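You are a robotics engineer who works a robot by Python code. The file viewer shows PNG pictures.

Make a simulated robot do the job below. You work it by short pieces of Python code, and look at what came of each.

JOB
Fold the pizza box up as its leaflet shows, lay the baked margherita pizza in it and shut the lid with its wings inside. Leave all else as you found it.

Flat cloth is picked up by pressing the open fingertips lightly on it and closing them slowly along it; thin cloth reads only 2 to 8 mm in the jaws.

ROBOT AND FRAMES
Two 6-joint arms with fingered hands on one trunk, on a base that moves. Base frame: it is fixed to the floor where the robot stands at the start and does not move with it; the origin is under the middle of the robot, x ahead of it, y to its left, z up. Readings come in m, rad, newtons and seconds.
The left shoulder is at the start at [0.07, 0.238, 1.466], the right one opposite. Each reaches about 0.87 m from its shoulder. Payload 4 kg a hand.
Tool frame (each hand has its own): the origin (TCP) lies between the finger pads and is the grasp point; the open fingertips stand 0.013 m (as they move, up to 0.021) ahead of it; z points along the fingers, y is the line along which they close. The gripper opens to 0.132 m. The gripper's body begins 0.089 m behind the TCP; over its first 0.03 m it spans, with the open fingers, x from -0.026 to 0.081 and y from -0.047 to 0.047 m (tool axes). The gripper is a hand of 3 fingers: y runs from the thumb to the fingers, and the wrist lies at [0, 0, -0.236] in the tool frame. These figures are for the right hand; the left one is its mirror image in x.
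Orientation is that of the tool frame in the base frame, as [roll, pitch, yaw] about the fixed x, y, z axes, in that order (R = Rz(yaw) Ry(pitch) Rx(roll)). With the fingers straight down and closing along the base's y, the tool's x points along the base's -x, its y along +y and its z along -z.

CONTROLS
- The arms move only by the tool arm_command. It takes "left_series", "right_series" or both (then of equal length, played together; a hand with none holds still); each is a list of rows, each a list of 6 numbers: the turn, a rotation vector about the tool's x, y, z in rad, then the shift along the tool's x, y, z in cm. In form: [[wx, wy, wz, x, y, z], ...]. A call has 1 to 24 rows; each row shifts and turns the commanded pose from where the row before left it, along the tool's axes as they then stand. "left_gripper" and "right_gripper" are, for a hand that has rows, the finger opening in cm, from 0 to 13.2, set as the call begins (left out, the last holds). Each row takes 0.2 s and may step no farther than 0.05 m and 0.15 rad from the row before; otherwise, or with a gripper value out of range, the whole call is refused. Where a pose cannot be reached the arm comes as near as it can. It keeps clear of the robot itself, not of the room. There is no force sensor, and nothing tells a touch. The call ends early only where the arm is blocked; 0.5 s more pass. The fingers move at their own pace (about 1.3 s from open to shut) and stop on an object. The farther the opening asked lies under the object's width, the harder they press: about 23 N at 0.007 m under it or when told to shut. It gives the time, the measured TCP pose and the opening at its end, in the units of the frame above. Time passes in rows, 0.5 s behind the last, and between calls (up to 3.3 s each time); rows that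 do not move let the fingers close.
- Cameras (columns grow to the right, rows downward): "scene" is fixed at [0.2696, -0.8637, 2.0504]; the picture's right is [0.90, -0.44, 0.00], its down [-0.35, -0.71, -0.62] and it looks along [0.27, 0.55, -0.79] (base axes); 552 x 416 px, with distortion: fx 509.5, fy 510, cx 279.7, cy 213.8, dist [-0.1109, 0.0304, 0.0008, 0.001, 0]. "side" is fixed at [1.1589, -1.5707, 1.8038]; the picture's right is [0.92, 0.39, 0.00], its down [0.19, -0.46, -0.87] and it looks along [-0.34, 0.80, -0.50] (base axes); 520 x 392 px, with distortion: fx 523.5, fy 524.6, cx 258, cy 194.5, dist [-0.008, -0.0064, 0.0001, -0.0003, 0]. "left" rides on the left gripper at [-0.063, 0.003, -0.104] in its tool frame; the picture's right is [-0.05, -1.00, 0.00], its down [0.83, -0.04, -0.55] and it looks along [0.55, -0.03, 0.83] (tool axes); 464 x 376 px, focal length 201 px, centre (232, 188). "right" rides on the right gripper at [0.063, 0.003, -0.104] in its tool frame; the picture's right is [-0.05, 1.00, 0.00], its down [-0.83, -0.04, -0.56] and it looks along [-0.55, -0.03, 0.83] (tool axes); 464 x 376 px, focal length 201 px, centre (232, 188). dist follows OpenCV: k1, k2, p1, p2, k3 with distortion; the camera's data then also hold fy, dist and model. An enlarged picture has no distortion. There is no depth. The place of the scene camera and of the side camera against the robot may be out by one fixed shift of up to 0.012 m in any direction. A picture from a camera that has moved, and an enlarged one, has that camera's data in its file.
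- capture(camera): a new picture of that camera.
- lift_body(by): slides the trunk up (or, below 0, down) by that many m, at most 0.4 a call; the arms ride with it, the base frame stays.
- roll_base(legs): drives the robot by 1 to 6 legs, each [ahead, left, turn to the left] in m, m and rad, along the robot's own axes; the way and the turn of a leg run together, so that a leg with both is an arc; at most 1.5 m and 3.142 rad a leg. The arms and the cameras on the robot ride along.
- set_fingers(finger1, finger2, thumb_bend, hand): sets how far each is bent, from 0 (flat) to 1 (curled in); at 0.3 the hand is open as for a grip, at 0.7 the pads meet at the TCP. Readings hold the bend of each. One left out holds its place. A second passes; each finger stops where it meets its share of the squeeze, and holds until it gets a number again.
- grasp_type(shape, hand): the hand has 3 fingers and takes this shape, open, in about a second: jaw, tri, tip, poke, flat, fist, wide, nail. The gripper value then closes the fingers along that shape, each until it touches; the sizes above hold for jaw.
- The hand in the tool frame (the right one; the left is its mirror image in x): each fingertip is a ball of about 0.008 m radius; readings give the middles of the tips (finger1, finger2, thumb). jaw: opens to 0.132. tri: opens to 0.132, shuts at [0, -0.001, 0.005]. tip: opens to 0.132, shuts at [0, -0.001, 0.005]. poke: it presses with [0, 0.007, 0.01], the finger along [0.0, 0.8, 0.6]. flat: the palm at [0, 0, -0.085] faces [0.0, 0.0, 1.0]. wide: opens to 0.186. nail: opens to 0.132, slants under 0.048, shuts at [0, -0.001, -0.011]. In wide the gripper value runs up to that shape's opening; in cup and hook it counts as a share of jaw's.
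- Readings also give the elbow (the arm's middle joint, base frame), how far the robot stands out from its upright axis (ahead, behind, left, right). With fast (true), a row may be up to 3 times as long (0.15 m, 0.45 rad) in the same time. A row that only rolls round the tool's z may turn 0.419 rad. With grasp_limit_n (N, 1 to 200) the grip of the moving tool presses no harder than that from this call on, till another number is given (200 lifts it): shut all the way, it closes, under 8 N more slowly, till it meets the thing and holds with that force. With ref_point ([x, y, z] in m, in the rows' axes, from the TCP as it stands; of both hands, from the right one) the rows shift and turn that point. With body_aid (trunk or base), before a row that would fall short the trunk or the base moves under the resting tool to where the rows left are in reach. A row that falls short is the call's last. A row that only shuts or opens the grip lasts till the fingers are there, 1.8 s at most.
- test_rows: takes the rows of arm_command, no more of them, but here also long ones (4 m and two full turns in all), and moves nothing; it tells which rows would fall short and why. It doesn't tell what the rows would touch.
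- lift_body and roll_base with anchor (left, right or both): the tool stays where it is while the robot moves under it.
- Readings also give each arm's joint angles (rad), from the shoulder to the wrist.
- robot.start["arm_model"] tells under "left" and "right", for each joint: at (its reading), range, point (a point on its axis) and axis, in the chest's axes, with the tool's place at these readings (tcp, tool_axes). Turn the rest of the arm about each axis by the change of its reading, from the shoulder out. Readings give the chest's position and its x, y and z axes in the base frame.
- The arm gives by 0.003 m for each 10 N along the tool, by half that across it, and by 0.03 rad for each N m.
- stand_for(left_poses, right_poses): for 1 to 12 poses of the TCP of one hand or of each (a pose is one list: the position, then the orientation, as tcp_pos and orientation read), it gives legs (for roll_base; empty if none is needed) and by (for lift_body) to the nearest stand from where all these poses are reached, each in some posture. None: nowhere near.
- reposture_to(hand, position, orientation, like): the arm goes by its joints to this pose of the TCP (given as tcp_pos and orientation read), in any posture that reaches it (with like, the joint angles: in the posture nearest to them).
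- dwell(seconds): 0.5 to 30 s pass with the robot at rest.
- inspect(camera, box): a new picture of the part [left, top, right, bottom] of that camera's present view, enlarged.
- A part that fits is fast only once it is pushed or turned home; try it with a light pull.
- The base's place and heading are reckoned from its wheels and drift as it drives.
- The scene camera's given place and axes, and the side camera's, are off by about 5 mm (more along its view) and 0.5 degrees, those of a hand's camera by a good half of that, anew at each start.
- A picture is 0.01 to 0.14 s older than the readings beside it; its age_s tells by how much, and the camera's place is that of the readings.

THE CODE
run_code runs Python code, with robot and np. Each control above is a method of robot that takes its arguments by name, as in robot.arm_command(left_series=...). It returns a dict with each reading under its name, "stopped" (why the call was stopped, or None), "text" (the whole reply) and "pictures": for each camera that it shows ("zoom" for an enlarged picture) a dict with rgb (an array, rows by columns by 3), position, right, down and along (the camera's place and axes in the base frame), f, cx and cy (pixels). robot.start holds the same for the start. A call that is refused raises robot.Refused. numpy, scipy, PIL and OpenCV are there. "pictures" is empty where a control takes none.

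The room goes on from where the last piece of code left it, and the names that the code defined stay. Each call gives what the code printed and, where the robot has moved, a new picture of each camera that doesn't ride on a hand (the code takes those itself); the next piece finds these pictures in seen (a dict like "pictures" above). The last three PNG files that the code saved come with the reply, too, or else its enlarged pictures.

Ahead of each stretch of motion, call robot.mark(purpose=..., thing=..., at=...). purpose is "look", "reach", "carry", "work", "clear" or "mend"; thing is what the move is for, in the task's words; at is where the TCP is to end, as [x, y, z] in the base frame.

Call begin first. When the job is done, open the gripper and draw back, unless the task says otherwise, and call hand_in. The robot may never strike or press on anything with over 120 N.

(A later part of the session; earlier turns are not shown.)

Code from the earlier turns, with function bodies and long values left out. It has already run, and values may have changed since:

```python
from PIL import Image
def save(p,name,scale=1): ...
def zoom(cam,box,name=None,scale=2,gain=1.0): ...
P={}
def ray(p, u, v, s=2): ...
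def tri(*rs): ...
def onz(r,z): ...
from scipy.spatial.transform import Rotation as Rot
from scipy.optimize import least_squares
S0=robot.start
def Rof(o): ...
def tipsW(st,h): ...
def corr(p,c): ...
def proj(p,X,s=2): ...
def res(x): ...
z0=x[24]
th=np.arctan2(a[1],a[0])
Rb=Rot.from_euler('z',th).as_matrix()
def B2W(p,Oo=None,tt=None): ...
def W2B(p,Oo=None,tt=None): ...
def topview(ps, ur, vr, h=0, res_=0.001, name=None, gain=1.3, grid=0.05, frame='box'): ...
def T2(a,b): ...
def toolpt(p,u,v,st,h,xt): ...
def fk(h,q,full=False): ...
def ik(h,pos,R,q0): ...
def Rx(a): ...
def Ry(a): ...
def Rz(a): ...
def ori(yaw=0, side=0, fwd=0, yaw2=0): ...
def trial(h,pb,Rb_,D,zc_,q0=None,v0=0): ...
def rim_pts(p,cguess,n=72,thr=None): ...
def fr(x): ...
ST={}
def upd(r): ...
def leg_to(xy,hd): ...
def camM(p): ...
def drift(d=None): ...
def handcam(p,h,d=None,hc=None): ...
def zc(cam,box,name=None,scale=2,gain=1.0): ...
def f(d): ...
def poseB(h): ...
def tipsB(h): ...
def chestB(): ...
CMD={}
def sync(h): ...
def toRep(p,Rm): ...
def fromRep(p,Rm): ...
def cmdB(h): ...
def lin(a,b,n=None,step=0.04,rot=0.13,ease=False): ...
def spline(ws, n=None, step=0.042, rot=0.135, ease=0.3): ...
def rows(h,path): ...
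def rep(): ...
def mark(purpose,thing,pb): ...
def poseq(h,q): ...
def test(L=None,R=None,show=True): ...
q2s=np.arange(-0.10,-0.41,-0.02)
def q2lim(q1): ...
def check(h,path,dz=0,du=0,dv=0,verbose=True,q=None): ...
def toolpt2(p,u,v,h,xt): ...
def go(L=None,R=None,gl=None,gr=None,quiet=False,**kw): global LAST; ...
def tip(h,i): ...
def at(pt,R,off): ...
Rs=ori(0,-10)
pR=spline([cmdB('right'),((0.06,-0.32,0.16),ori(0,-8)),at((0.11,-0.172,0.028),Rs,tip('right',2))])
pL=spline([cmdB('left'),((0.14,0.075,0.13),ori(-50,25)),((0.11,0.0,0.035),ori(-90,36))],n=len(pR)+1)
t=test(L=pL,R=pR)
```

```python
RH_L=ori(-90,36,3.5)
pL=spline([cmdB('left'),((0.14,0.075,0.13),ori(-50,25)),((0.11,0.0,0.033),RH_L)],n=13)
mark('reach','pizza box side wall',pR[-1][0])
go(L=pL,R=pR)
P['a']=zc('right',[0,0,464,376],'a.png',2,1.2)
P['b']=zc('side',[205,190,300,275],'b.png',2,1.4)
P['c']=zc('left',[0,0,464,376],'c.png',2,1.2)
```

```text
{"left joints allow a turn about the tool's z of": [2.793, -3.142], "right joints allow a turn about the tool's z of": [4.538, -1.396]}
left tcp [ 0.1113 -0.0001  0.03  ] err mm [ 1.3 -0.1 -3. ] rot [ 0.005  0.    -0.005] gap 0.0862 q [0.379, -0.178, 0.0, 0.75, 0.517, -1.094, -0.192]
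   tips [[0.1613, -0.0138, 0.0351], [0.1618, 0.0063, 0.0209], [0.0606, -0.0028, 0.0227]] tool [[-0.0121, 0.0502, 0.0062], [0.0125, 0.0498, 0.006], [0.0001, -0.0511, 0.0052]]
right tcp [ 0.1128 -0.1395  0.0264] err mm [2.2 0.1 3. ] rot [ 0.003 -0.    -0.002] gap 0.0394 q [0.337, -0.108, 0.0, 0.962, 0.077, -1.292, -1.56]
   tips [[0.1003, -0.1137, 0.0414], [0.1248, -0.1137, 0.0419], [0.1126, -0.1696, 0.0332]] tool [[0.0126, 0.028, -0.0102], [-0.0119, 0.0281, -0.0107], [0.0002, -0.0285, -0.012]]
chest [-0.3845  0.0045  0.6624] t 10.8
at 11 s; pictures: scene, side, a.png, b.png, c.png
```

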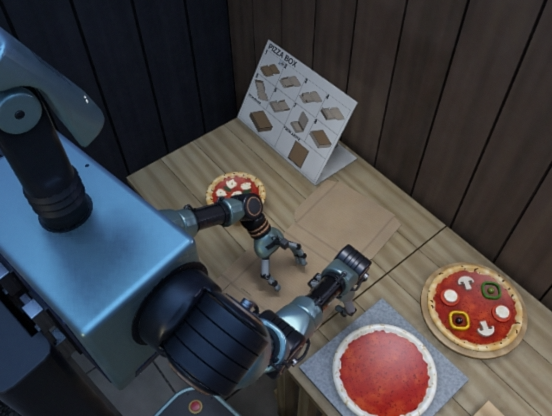

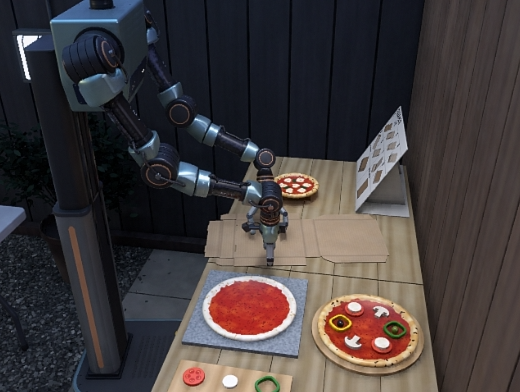

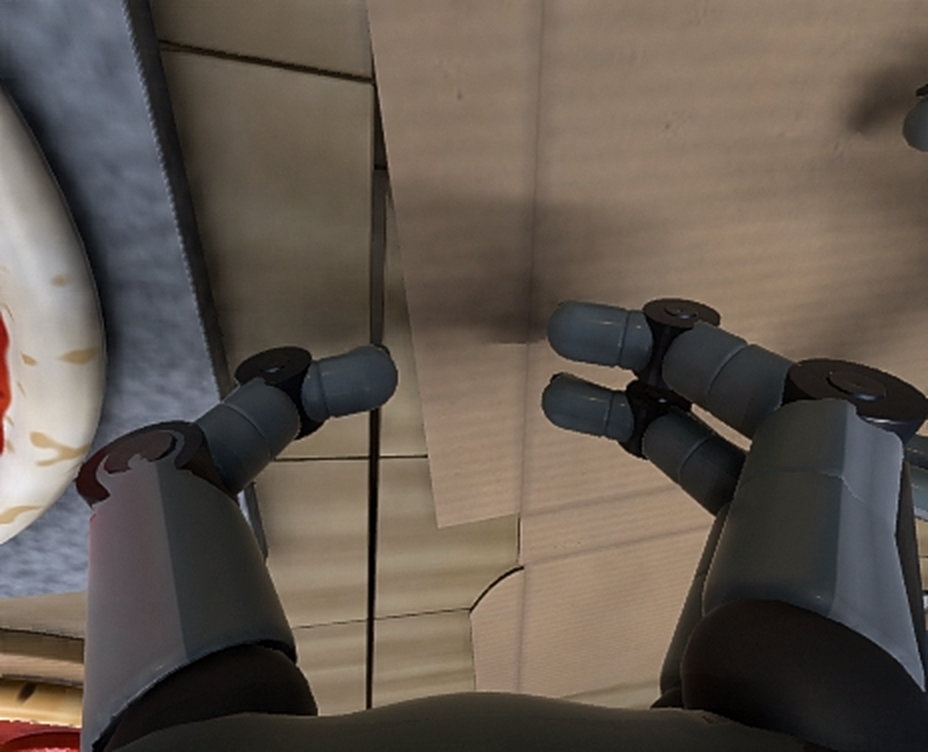

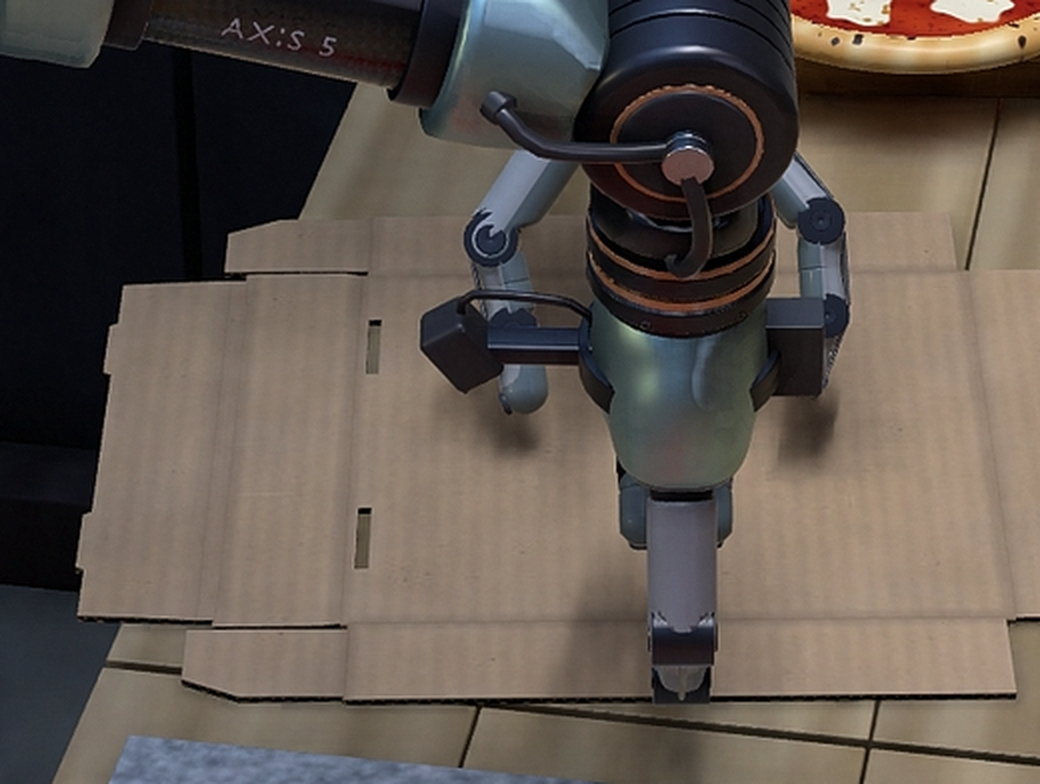

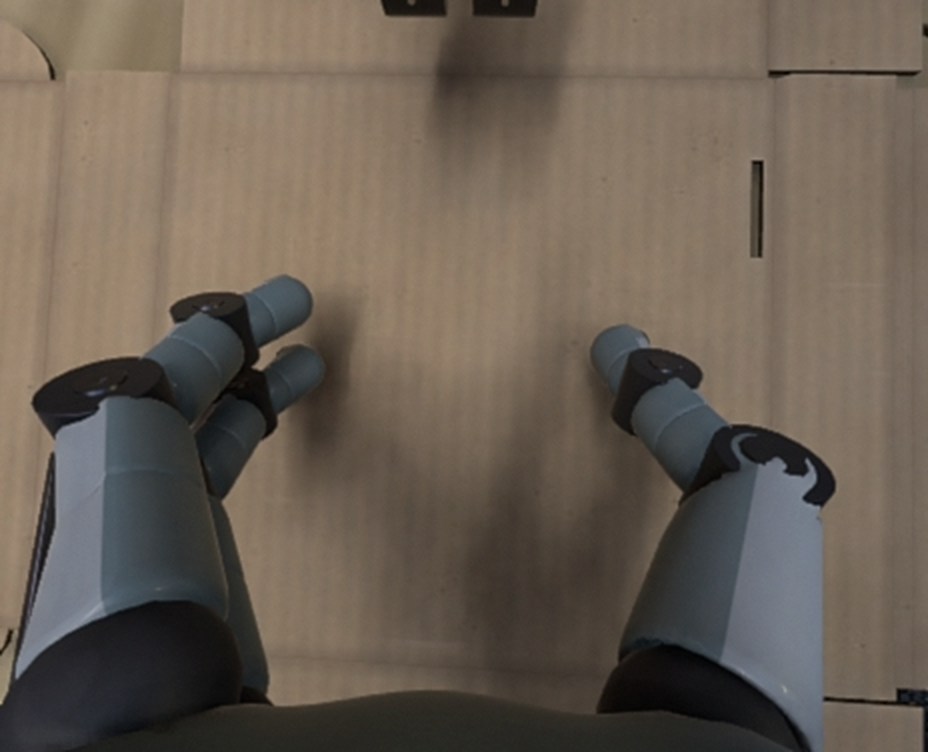

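```python
sync('left'); sync('right')
def hit(p,u,v,h=0,s=2): return W2B(onz(ray(p,u,v,s),z0+h))
for n,u,v in[('wallR_back',439,527),('backR',524,568),('edge',368,10),('edge',410,320),('crease',540,20),('crease',530,400),('seam',378,300)]: print(n,hit(P['a'],u,v))
for n,u,v in[('slot .006 -.080',753,160),('slot .006 -.0435',751,257),('corner 0 -.114',769,72),('backR',67,71),('.2267 -.1115',180,72),('earR_in',921,71)]: print(n,hit(P['c'],u,v))
def fitcam(p,pts):
    def f(d):
        q=dict(p); q['position']=p['position']+Rb@d[:3]
        q=corr(q,np.r_[0,0,0,d[3:]])
        return np.r_[np.concatenate([(proj(q,B2W(X))-[u,v])/1.5 for X,u,v in pts]),d[3:]/0.005,d[:3]/0.003]
    s=least_squares(f,np.zeros(6)); print(s.x,np.round(s.fun,1)); return s.x
fitcam(P['c'],[((0.006,-0.080,0),753,160),((0.006,-0.0435,0),751,257),((0,-0.114,0),769,72),((0.274,-0.1115,0),67,71),((0.2267,-0.1115,0),180,72),((-0.0553,-0.1152,0),921,71)]);
```

```text
wallR_back [ 0.2254 -0.1544  0.    ]
backR [ 0.2778 -0.1083  0.    ]
edge [ 0.0299 -0.1541  0.    ]
edge [ 0.1102 -0.1544  0.    ]
crease [ 0.0328 -0.1119  0.    ]
crease [ 0.1531 -0.1097  0.    ]
seam [ 0.1016 -0.164   0.    ]
slot .006 -.080 [ 0.0044 -0.0825  0.    ]
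slot .006 -.0435 [ 0.0048 -0.0454  0.    ]
corner 0 -.114 [-0.0011 -0.1167  0.    ]
backR [ 0.2751 -0.1142  0.    ]
.2267 -.1115 [ 0.2283 -0.1143  0.    ]
earR_in [-0.0568 -0.1177  0.    ]
[ 0.0003  0.0015 -0.0014 -0.0002  0.0005 -0.0001] [-0.7  0.2 -0.1 -0.1  0.2  0.1 -0.7 -0.   1.   0.1  0.4 -0.2 -0.   0.1 -0.   0.1  0.5 -0.5]
at 11 s; pictures: none, as the robot has not moved
```

```python
pl_,Rl_=cmdB('left'); tL=pl_+[0,0,-0.0155]
TH=tip('right',2)
tR=at((0.112,-0.1635,0.0065),Rs,TH)
mark('reach','pizza box side wall',tR[0])
go(L=lin(cmdB('left'),(tL,Rl_),n=3,ease=True),R=lin(cmdB('right'),tR,n=3,ease=True))
P['a']=zc('right',[130,130,270,240],'a.png',2,1.2)
P['c']=zc('left',[100,100,380,260],'c.png',2,1.2)
```

```text
{"left joints allow a turn about the tool's z of": [2.618, -3.142], "right joints allow a turn about the tool's z of": [4.538, -1.396]}
left tcp [ 0.1104 -0.0008  0.0189] err mm [-0.9 -0.7  4.4] rot [-0.002 -0.003  0.002] gap 0.086 q [0.422, -0.171, 0.0, 0.634, 0.552, -1.028, -0.237]
   tips [[0.1603, -0.0144, 0.0242], [0.161, 0.0056, 0.011], [0.0605, -0.0034, 0.0118]] tool [[-0.0121, 0.0502, 0.0062], [0.0118, 0.05, 0.0052], [0.0001, -0.0502, 0.0048]]
right tcp [ 0.1116 -0.1322  0.0003] err mm [-0.6  1.2  0.7] rot [ 0.002 -0.    -0.002] gap 0.0396 q [0.394, -0.113, 0.0, 0.782, 0.079, -1.169, -1.562]
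   tips [[0.0991, -0.1064, 0.0153], [0.1236, -0.1064, 0.0158], [0.1114, -0.1623, 0.0071]] tool [[0.0126, 0.028, -0.0102], [-0.0119, 0.0281, -0.0107], [0.0002, -0.0285, -0.012]]
chest [-0.3867  0.0046  0.663 ] t 11.8
at 12 s; pictures: scene, side, a.png, c.png
```

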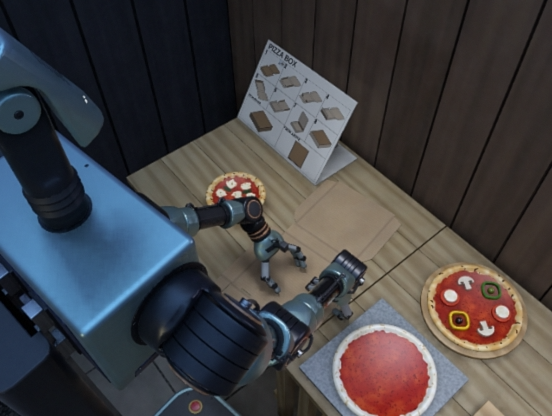

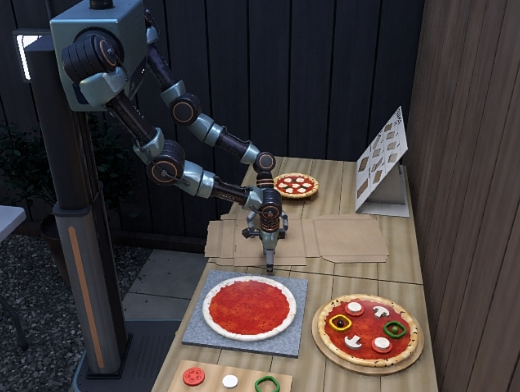

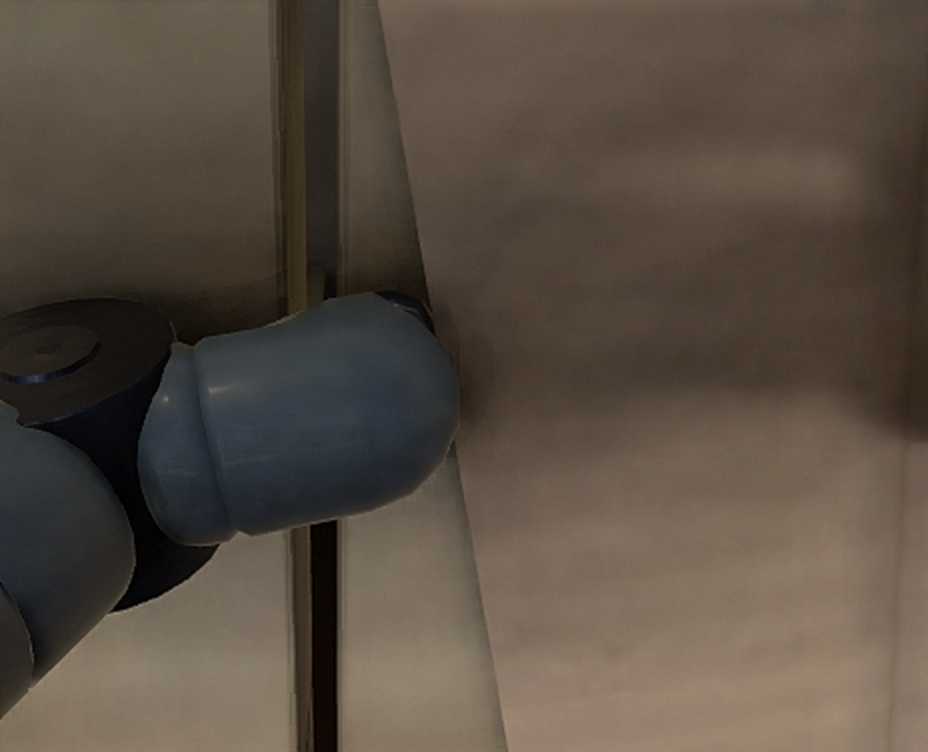

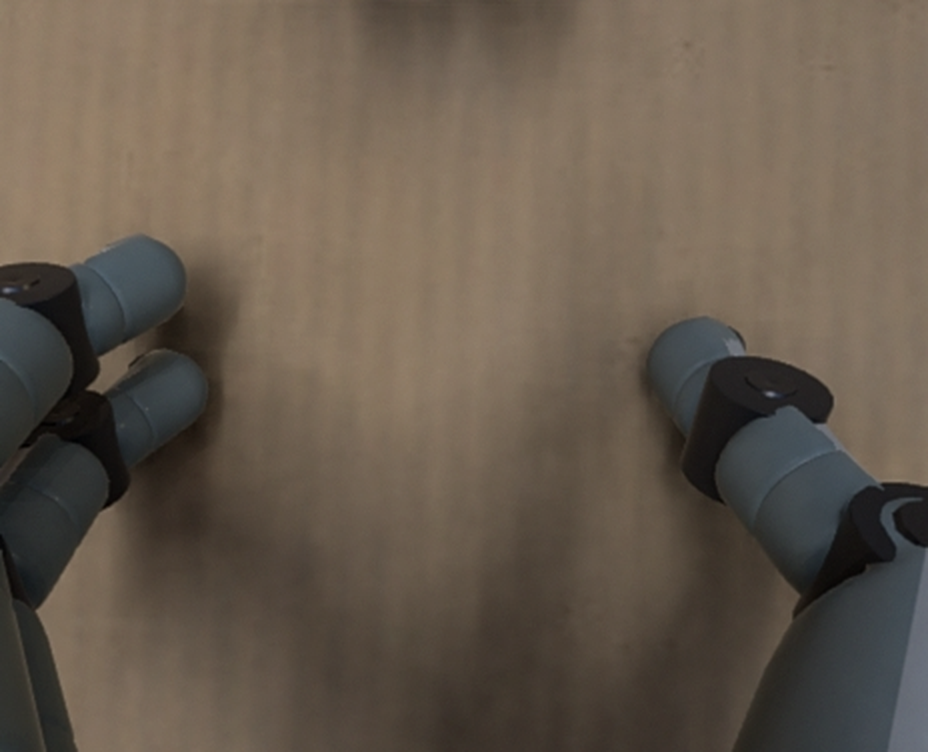

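```python
for n,u,v,h in[('nail corner',412,296,-0.002),('nail front',428,312,-0.002),('nail front',433,332,-0.002),('edge',378,0,0),('edge',425,260,0),('edge',508,750,0),('seam',342,200,-0.003),('seam',280,200,-0.003)]: print(n,hit(P['a'],u,v,h))
P['n5']=zc('right',[175,160,215,195],'a.png',2,2.5)
P['b']=zc('side',[255,248,285,275],'b.png',2,1.8)
```

```text
nail corner [ 0.107  -0.1567 -0.002 ]
nail front [ 0.1088 -0.1555 -0.002 ]
nail front [ 0.1108 -0.1554 -0.002 ]
edge [ 0.0807 -0.155   0.    ]
edge [ 0.1027 -0.1549  0.    ]
edge [ 0.1629 -0.1553  0.    ]
seam [ 0.0977 -0.161  -0.003 ]
seam [ 0.0971 -0.1659 -0.003 ]
at 12 s; pictures: a.png, b.png
```

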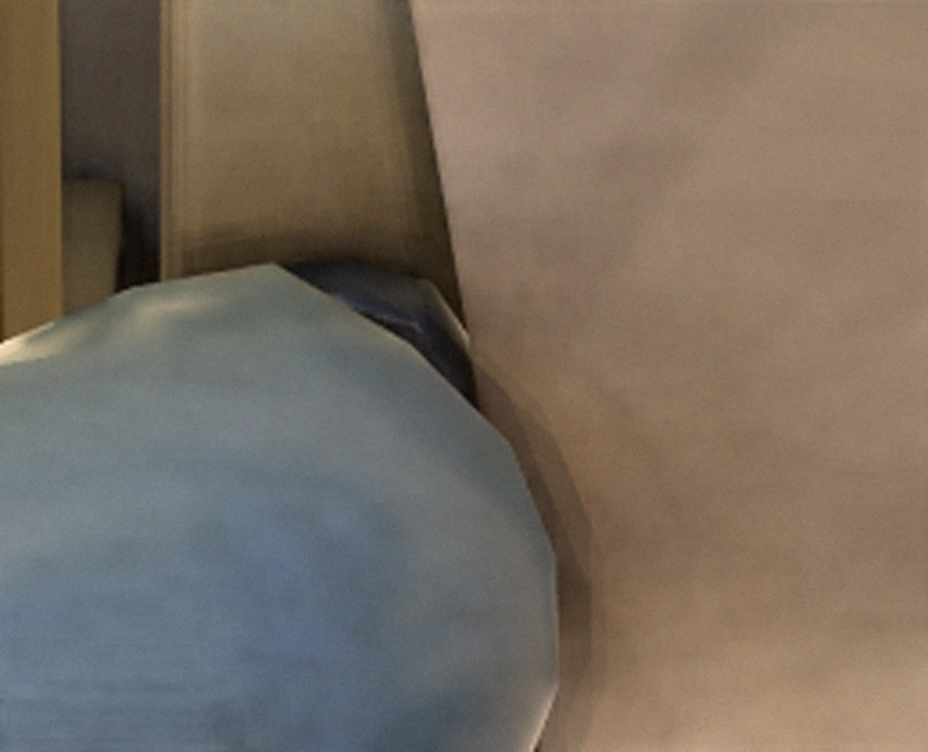

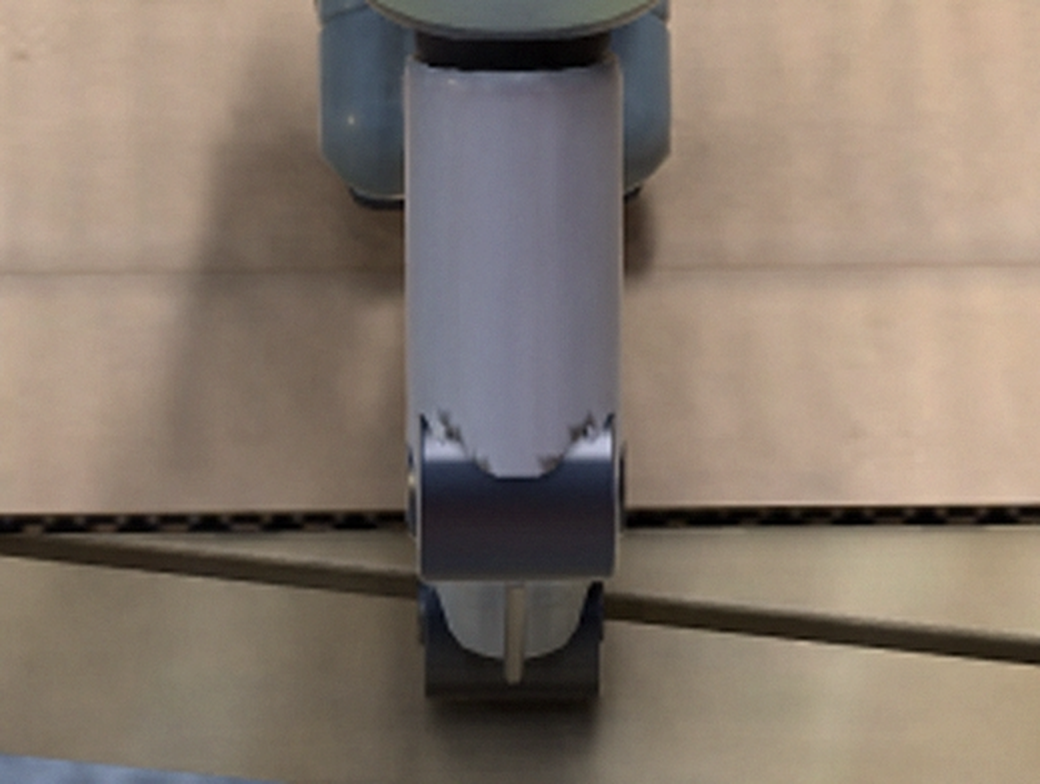

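```python
NT=TH+Rs.T@np.array([0,0.0065,-0.0095]); print(NT)
def arcpt(sg,u,vc,r,a,hc=-0.0015):
    a=np.radians(a); return np.array([u,sg*(vc+r*np.cos(a)),hc+r*np.sin(a)])
path=[at((0.112,-0.155,-0.0037),Rs,NT),at((0.112,-0.1525,-0.0037),Rs,NT)]
for a,tl_ in[(2,-11),(9,-13),(18,-16),(28,-19),(36,-22)]:
    path.append(at(arcpt(-1,0.112,0.1115,0.0405,a),ori(0,tl_),NT))
mark('work','pizza box side wall',path[-1][0])
def go(L=None,R=None,gl=None,gr=None,quiet=False,**kw):
    global LAST
    n=max(len(L or []),len(R or [])); paths={}
    for h,pa in(('left',L),('right',R)):
        if pa: paths[h]=list(pa)+[pa[-1]]*(n-len(pa))
    nch=int(np.ceil(n/24)); sz=int(np.ceil(n/nch))
    for i in range(0,n,sz):
        a=dict(kw); new={}
        for h in paths:
            a[h+'_series'],new[h]=rows(h,paths[h][i:i+sz])
        t=robot.test_rows(**{k:v for k,v in a.items() if k.endswith('_series')})
        if 'every row is in reach' not in t:
            print('NOT RUN',t['text']); return None
        if gl is not None and i==0: a['left_gripper']=gl
        if gr is not None and i==0: a['right_gripper']=gr
        r=upd(robot.arm_command(**a)); CMD.update(new); LAST=r
        extra=[k for k in r if k not in S0 and 'allow a turn' not in k]
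        if extra: print({k:r[k] for k in extra})
        if r['stopped']: print('STOPPED',r['stopped']); break
    if not quiet: rep()
    return r
go(R=path)
P['a']=zc('right',[0,0,464,376],'a.png',2,1.2)
P['b']=zc('side',[205,190,320,285],'b.png',2,1.4)
P['c']=zc('left',[0,0,464,376],'c.png',2,1.2)
```

```text
[ 0.0002 -0.0237 -0.0015]
left tcp [ 0.1109 -0.0005  0.0185] err mm [-0.5 -0.3  4. ] rot [-0.004 -0.001 -0.   ] gap 0.0854 q [0.424, -0.171, 0.0, 0.632, 0.552, -1.028, -0.237]
   tips [[0.1608, -0.0142, 0.0237], [0.1636, 0.0054, 0.0104], [0.0601, -0.0027, 0.0111]] tool [[-0.0121, 0.0502, 0.0062], [0.0116, 0.0521, 0.0056], [0.0005, -0.0511, 0.005]]
right tcp [ 0.1105 -0.1193  0.0297] err mm [-1.7  2.4 -0.1] rot [ 0.001 -0.005  0.005] gap 0.04 q [0.344, -0.052, 0.0, 0.925, 0.351, -1.276, -1.669]
   tips [[0.0977, -0.0972, 0.0496], [0.1222, -0.0972, 0.0502], [0.1104, -0.1502, 0.0302]] tool [[0.0126, 0.028, -0.0102], [-0.0119, 0.0281, -0.0107], [0.0002, -0.0285, -0.012]]
chest [-0.3863  0.0044  0.6629] t 13.7
at 14 s; pictures: scene, side, a.png, b.png, c.png
```

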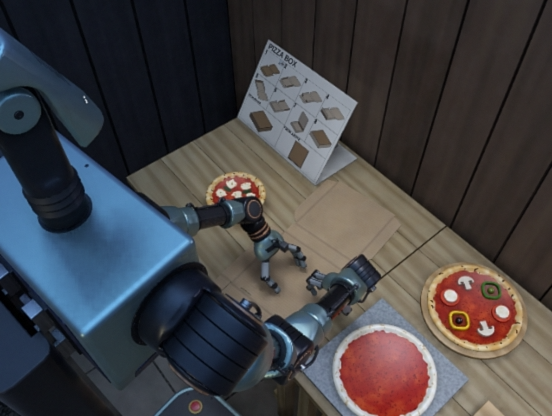

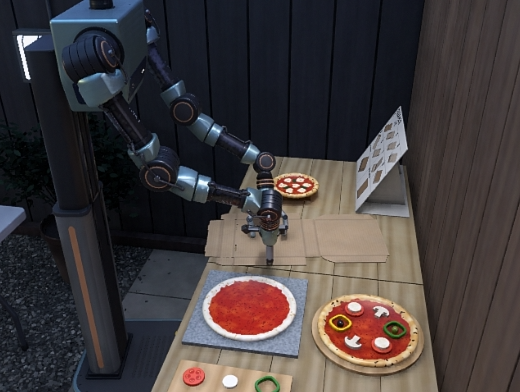

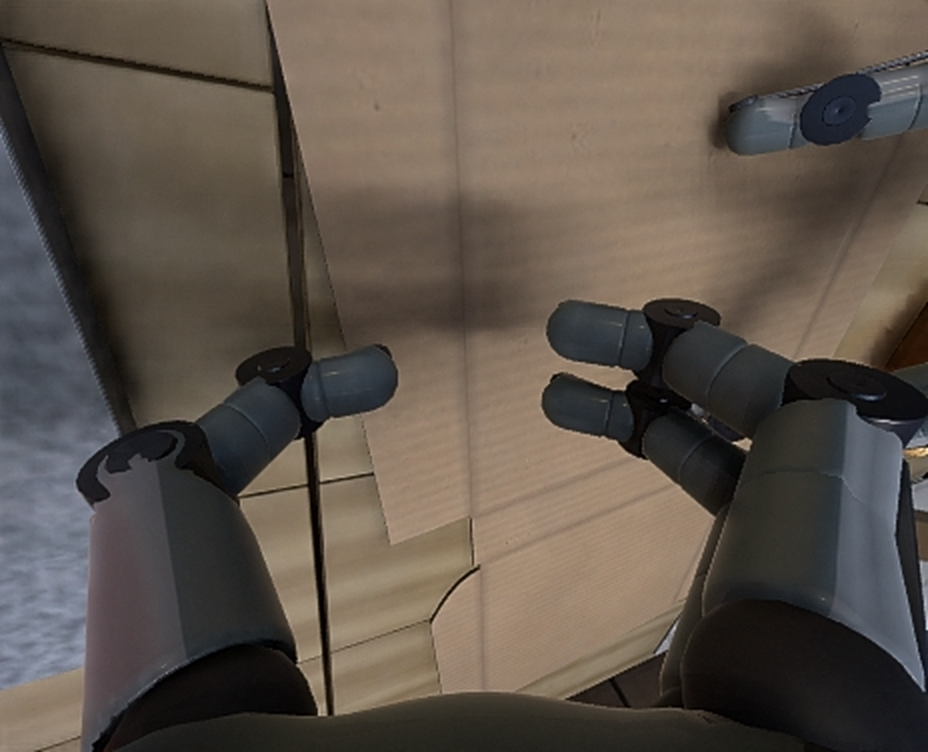

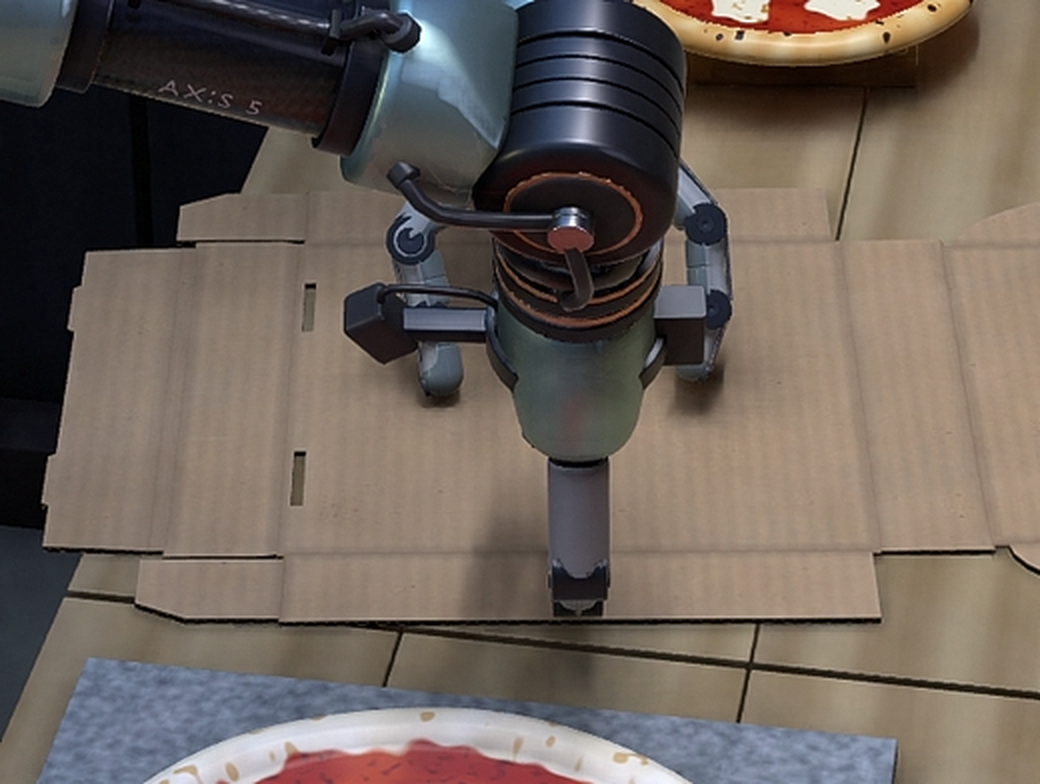

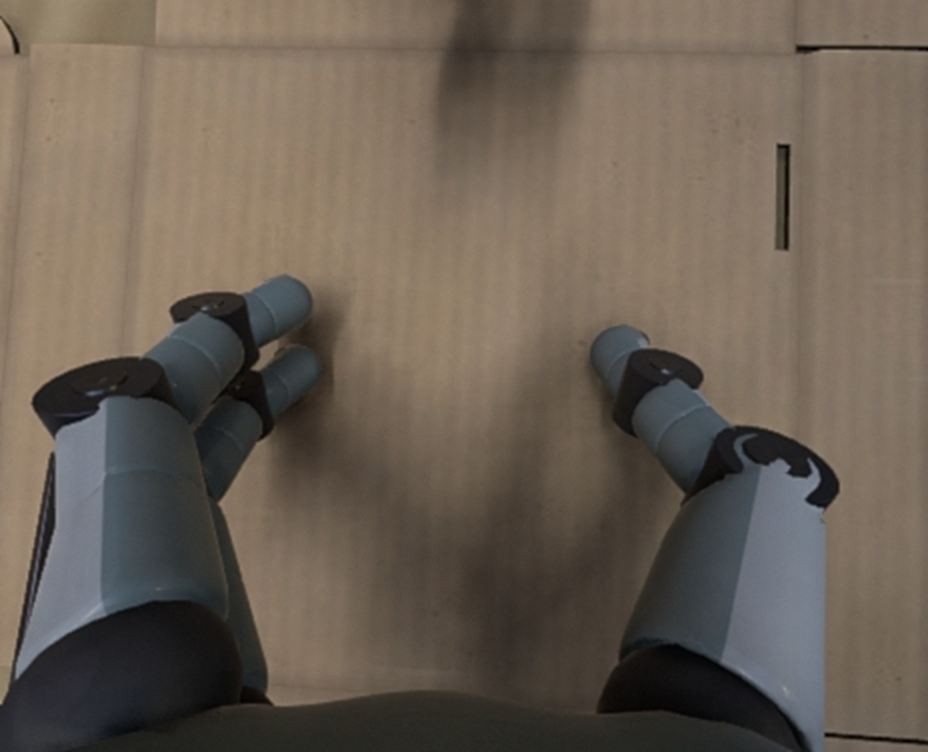

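```python
q1=zc('side',[200,205,286,275]); q2=zc('side',[290,200,396,275])
def pair(a,b,sl,name,sc=3):
    im=np.concatenate([a['rgb'][sl],b['rgb'][sl]],0); Image.fromarray(np.clip(im*1.4,0,255).astype(np.uint8)).resize((im.shape[1]*sc,im.shape[0]*sc),Image.LANCZOS).save(name)
pair(P['d1'],q1,np.s_[270:370,80:420],'a.png')
pair(P['d2'],q2,np.s_[270:370,0:300],'b.png')
for n,u,v in[('wallR_back',391,544),('edge',268,10),('edge',345,345),('crease',452,20),('crease',466,400)]: print(n,hit(P['a'],u,v))
```

```text
wallR_back [ 0.2279 -0.1541  0.    ]
edge [ 0.0294 -0.1529  0.    ]
edge [ 0.1148 -0.1535  0.    ]
crease [ 0.0306 -0.1092  0.    ]
crease [ 0.1522 -0.1106  0.    ]
at 14 s; pictures: a.png, b.png
```

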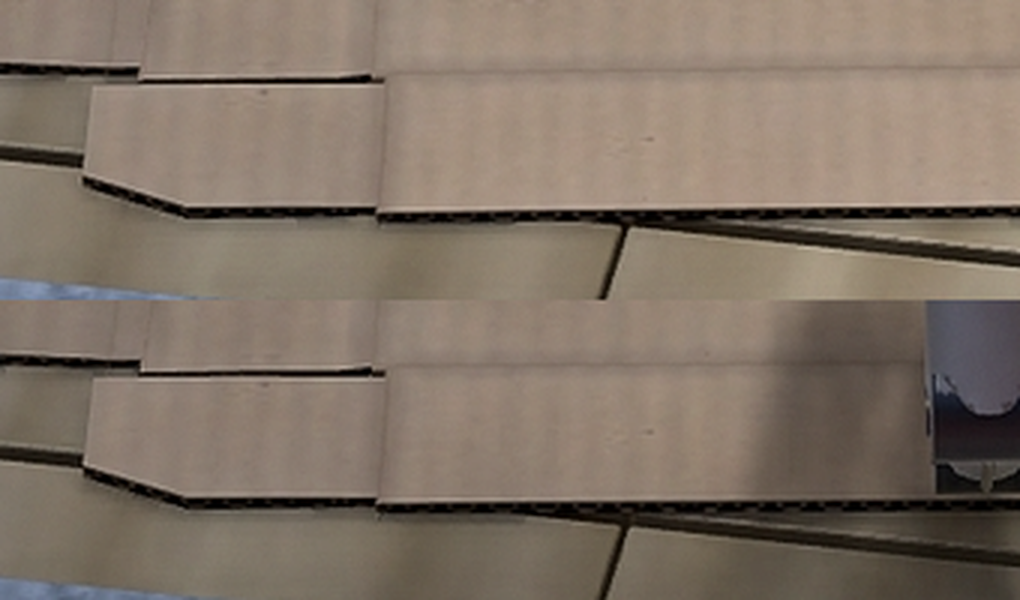

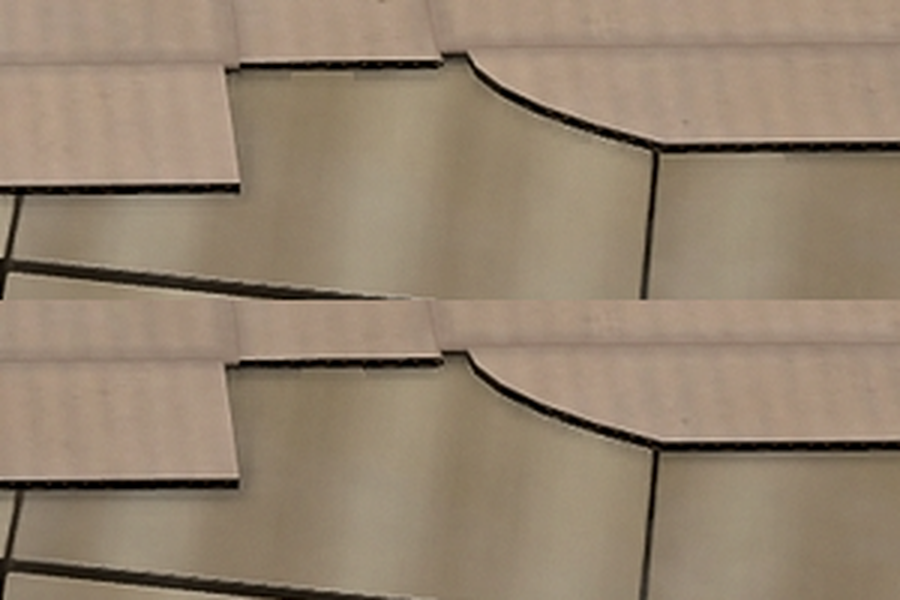

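```python
pl_,Rl_=cmdB('left')
Rs=ori(0,-10)
path=spline([cmdB('right'),at((0.125,-0.160,0.006),ori(0,-13),NT),at((0.125,-0.1595,-0.0052),Rs,NT)],n=4)
path+=[at((0.125,-0.156,-0.0052),Rs,NT),at((0.125,-0.153,-0.0052),Rs,NT),at((0.125,-0.1505,-0.0052),Rs,NT)]
mark('mend','pizza box side wall',path[-1][0])
go(R=path,L=lin(cmdB('left'),(pl_+[0,-0.001,-0.002],Rl_),n=2))
P['a']=zc('right',[130,130,270,240],'a.png',2,1.2)
P['n5']=zc('right',[175,160,215,195],'b.png',2,2.5)
q1b=zc('side',[200,205,286,275]); pair(q1,q1b,np.s_[270:370,80:520],'c.png',2)
```

```text
left tcp [ 0.1109 -0.0007  0.0184] err mm [-0.5  0.4  5.9] rot [-0.002 -0.002  0.001] gap 0.0853 q [0.433, -0.169, 0.0, 0.616, 0.553, -1.021, -0.241]
   tips [[0.1608, -0.0143, 0.0236], [0.1636, 0.0052, 0.0104], [0.0581, -0.0028, 0.0122]] tool [[-0.0121, 0.0502, 0.0062], [0.0116, 0.0521, 0.0056], [-0.0002, -0.0531, 0.0037]]
right tcp [ 0.1249 -0.127  -0.0002] err mm [-0.3 -0.2  2.4] rot [-0.003 -0.004  0.005] gap 0.0405 q [0.475, -0.119, 0.0, 0.651, 0.072, -1.119, -1.559]
   tips [[0.1121, -0.1012, 0.0146], [0.1366, -0.1011, 0.0152], [0.1248, -0.1601, 0.0059]] tool [[0.0126, 0.028, -0.0102], [-0.0119, 0.0281, -0.0107], [0.0002, -0.0316, -0.0116]]
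chest [-0.3866  0.0041  0.663 ] t 15.6
at 16 s; pictures: scene, side, a.png, b.png, c.png
```

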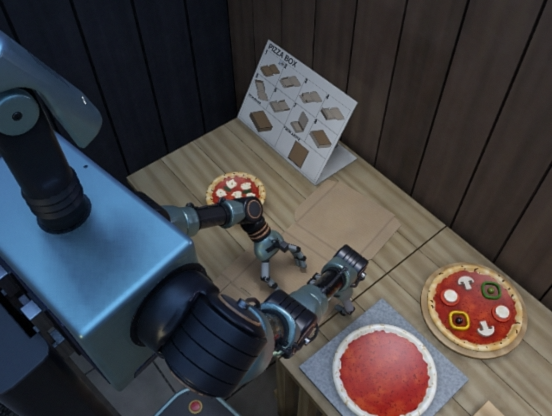

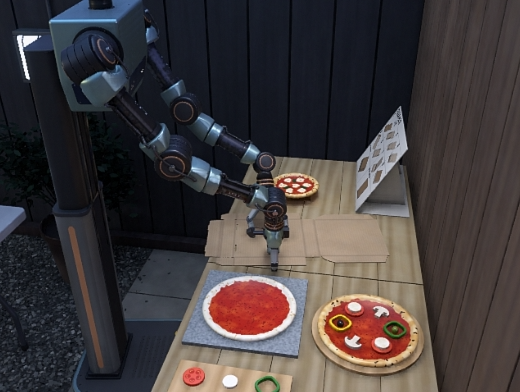

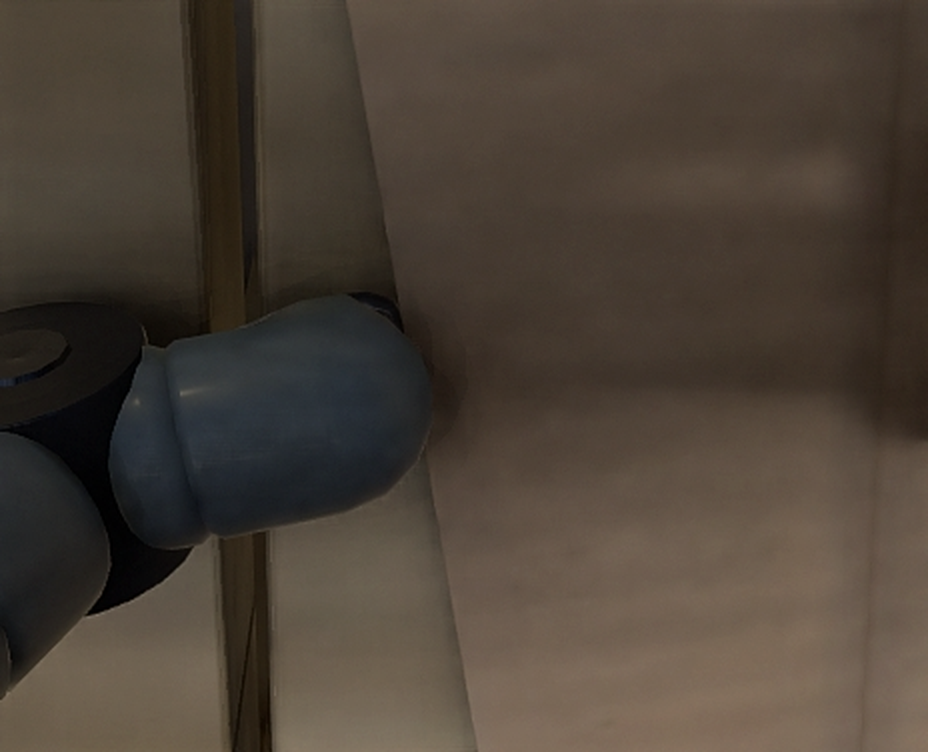

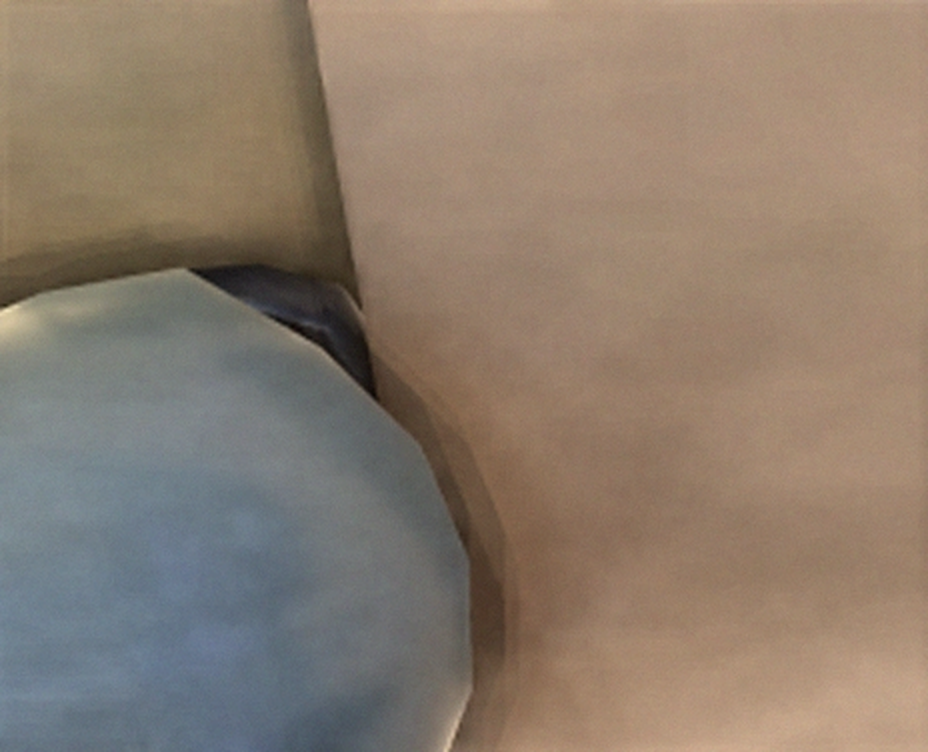

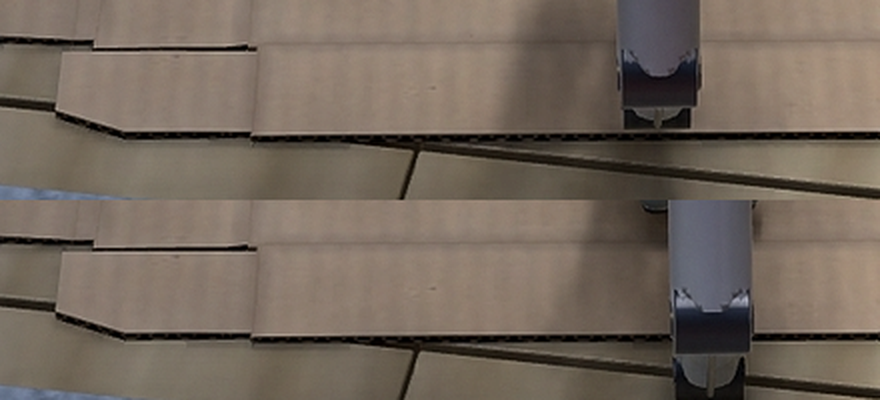

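```python
path=[at((0.125,-0.1465,-0.0042),Rs,NT),at((0.125,-0.1445,-0.003),Rs,NT)]
for a,tl_ in[(2,-11),(8,-12),(15,-14),(22,-16)]:
    e=arcpt(-1,0.125,0.111,0.0425,a); rad=np.array([0,np.cos(np.radians(a)),-np.sin(np.radians(a))])
    path.append(at(e+0.009*np.array([0,1,0]),ori(0,tl_),NT))
mark('work','pizza box side wall',path[-1][0])
go(R=path)
P['a']=zc('right',[0,0,464,376],'a.png',2,1.2)
P['n5']=zc('right',[130,130,270,240],'b.png',2,1.5)
P['b']=zc('side',[205,190,320,285],'c.png',2,1.4)
```

```text
left tcp [ 0.112  -0.0007  0.0189] err mm [0.6 0.4 6.4] rot [-0.004 -0.002  0.001] gap 0.0854 q [0.433, -0.171, 0.0, 0.616, 0.555, -1.019, -0.241]
   tips [[0.1619, -0.0144, 0.0242], [0.1647, 0.0052, 0.0109], [0.0591, -0.0028, 0.0127]] tool [[-0.0121, 0.0502, 0.0062], [0.0116, 0.0521, 0.0056], [-0.0002, -0.0531, 0.0037]]
right tcp [ 0.124  -0.1179  0.0198] err mm [-1.2  0.2  0.3] rot [ 0.    -0.002  0.003] gap 0.039 q [0.415, -0.098, 0.0, 0.801, 0.204, -1.213, -1.611]
   tips [[0.1113, -0.0939, 0.0373], [0.1358, -0.0939, 0.0379], [0.1245, -0.1484, 0.0231]] tool [[0.0126, 0.028, -0.0102], [-0.0119, 0.0281, -0.0107], [-0.0004, -0.0284, -0.0116]]
chest [-0.3863  0.0033  0.6644] t 17.2
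at 17 s; pictures: scene, side, a.png, b.png, c.png
```

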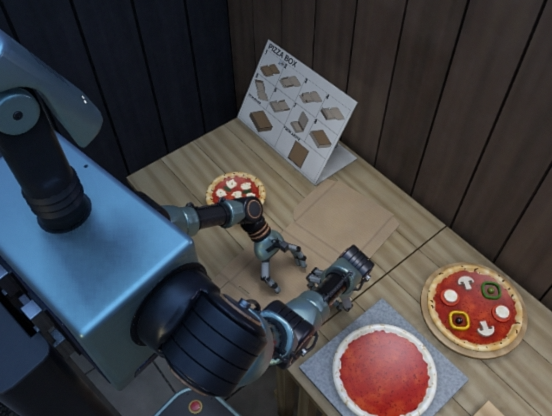

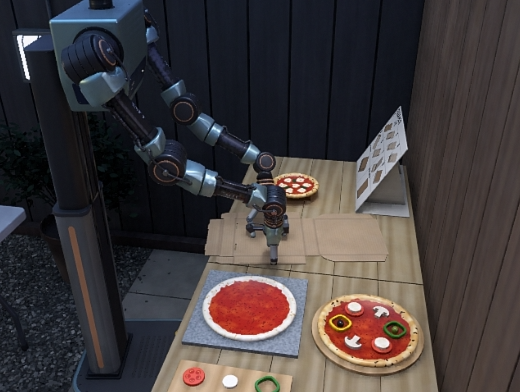

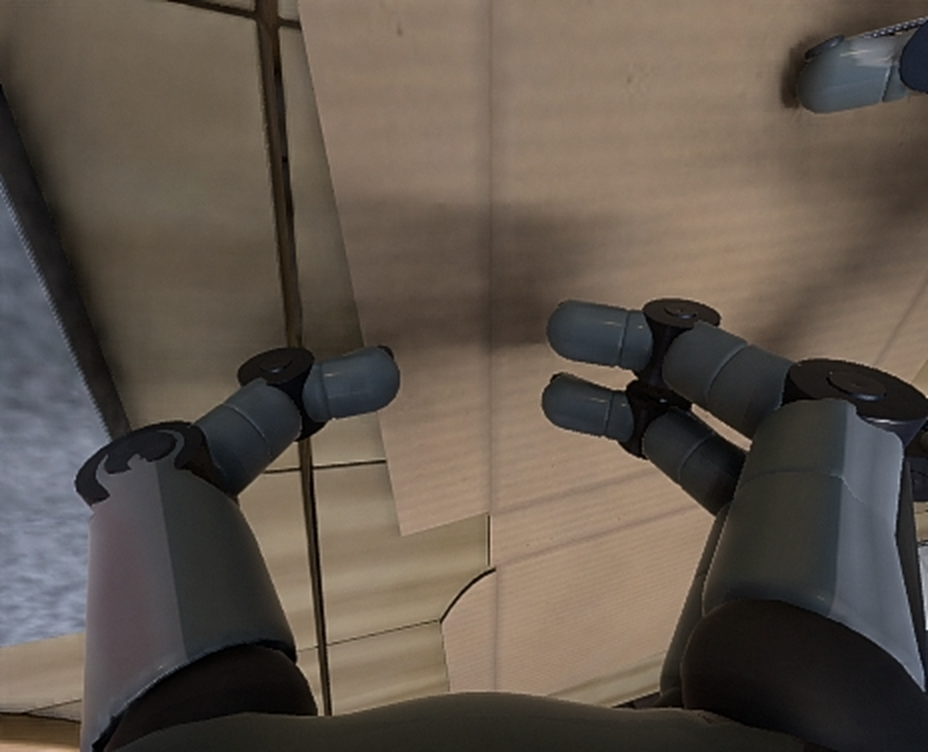

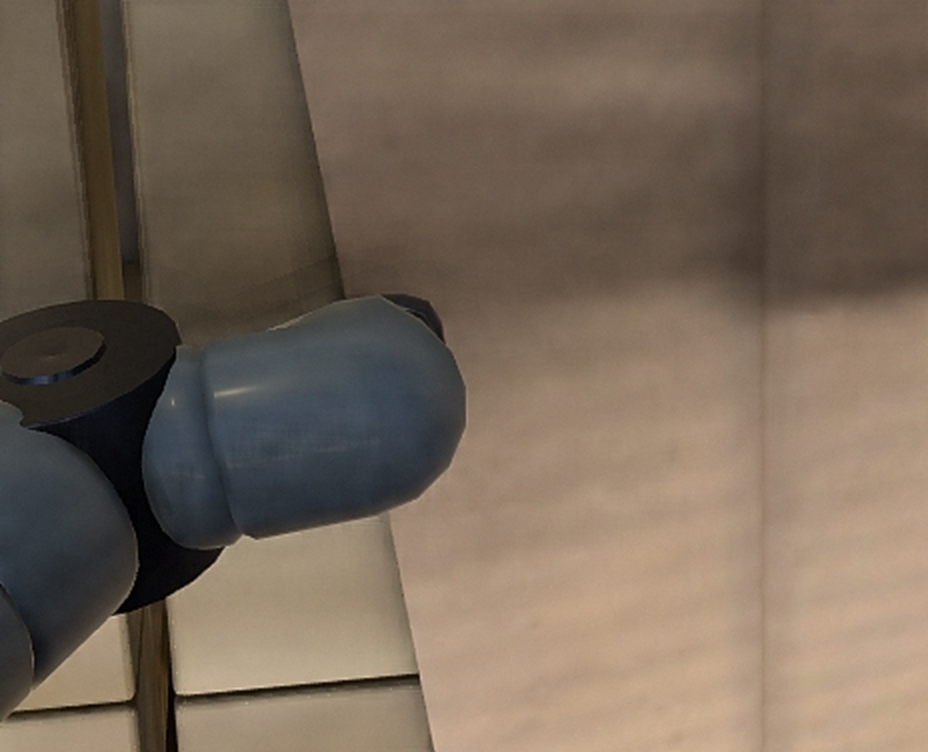

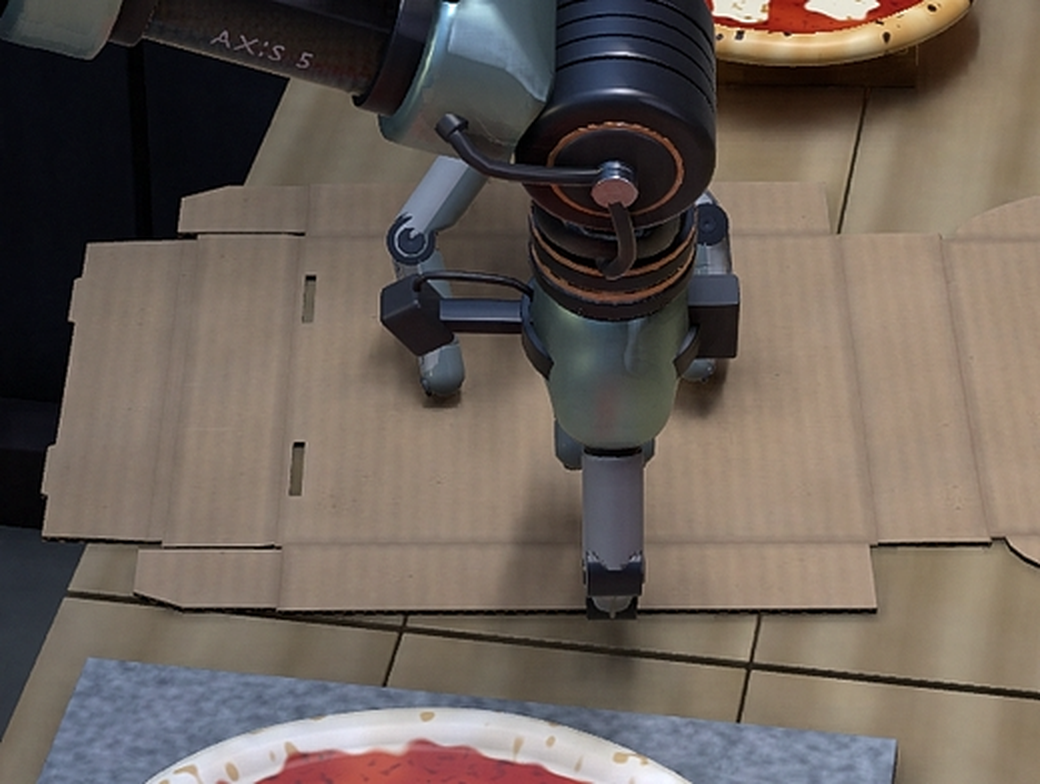

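```python
q1c=zc('side',[200,205,286,275]); q2c=zc('side',[290,200,396,275])
pair(P['d1'],q1c,np.s_[250:370,60:400],'a.png')
pair(P['d2'],q2c,np.s_[250:370,0:330],'b.png')
P['c']=zc('left',[0,0,464,376],'c.png',2,1.2)
```

```text
at 17 s; pictures: a.png, b.png, c.png
```

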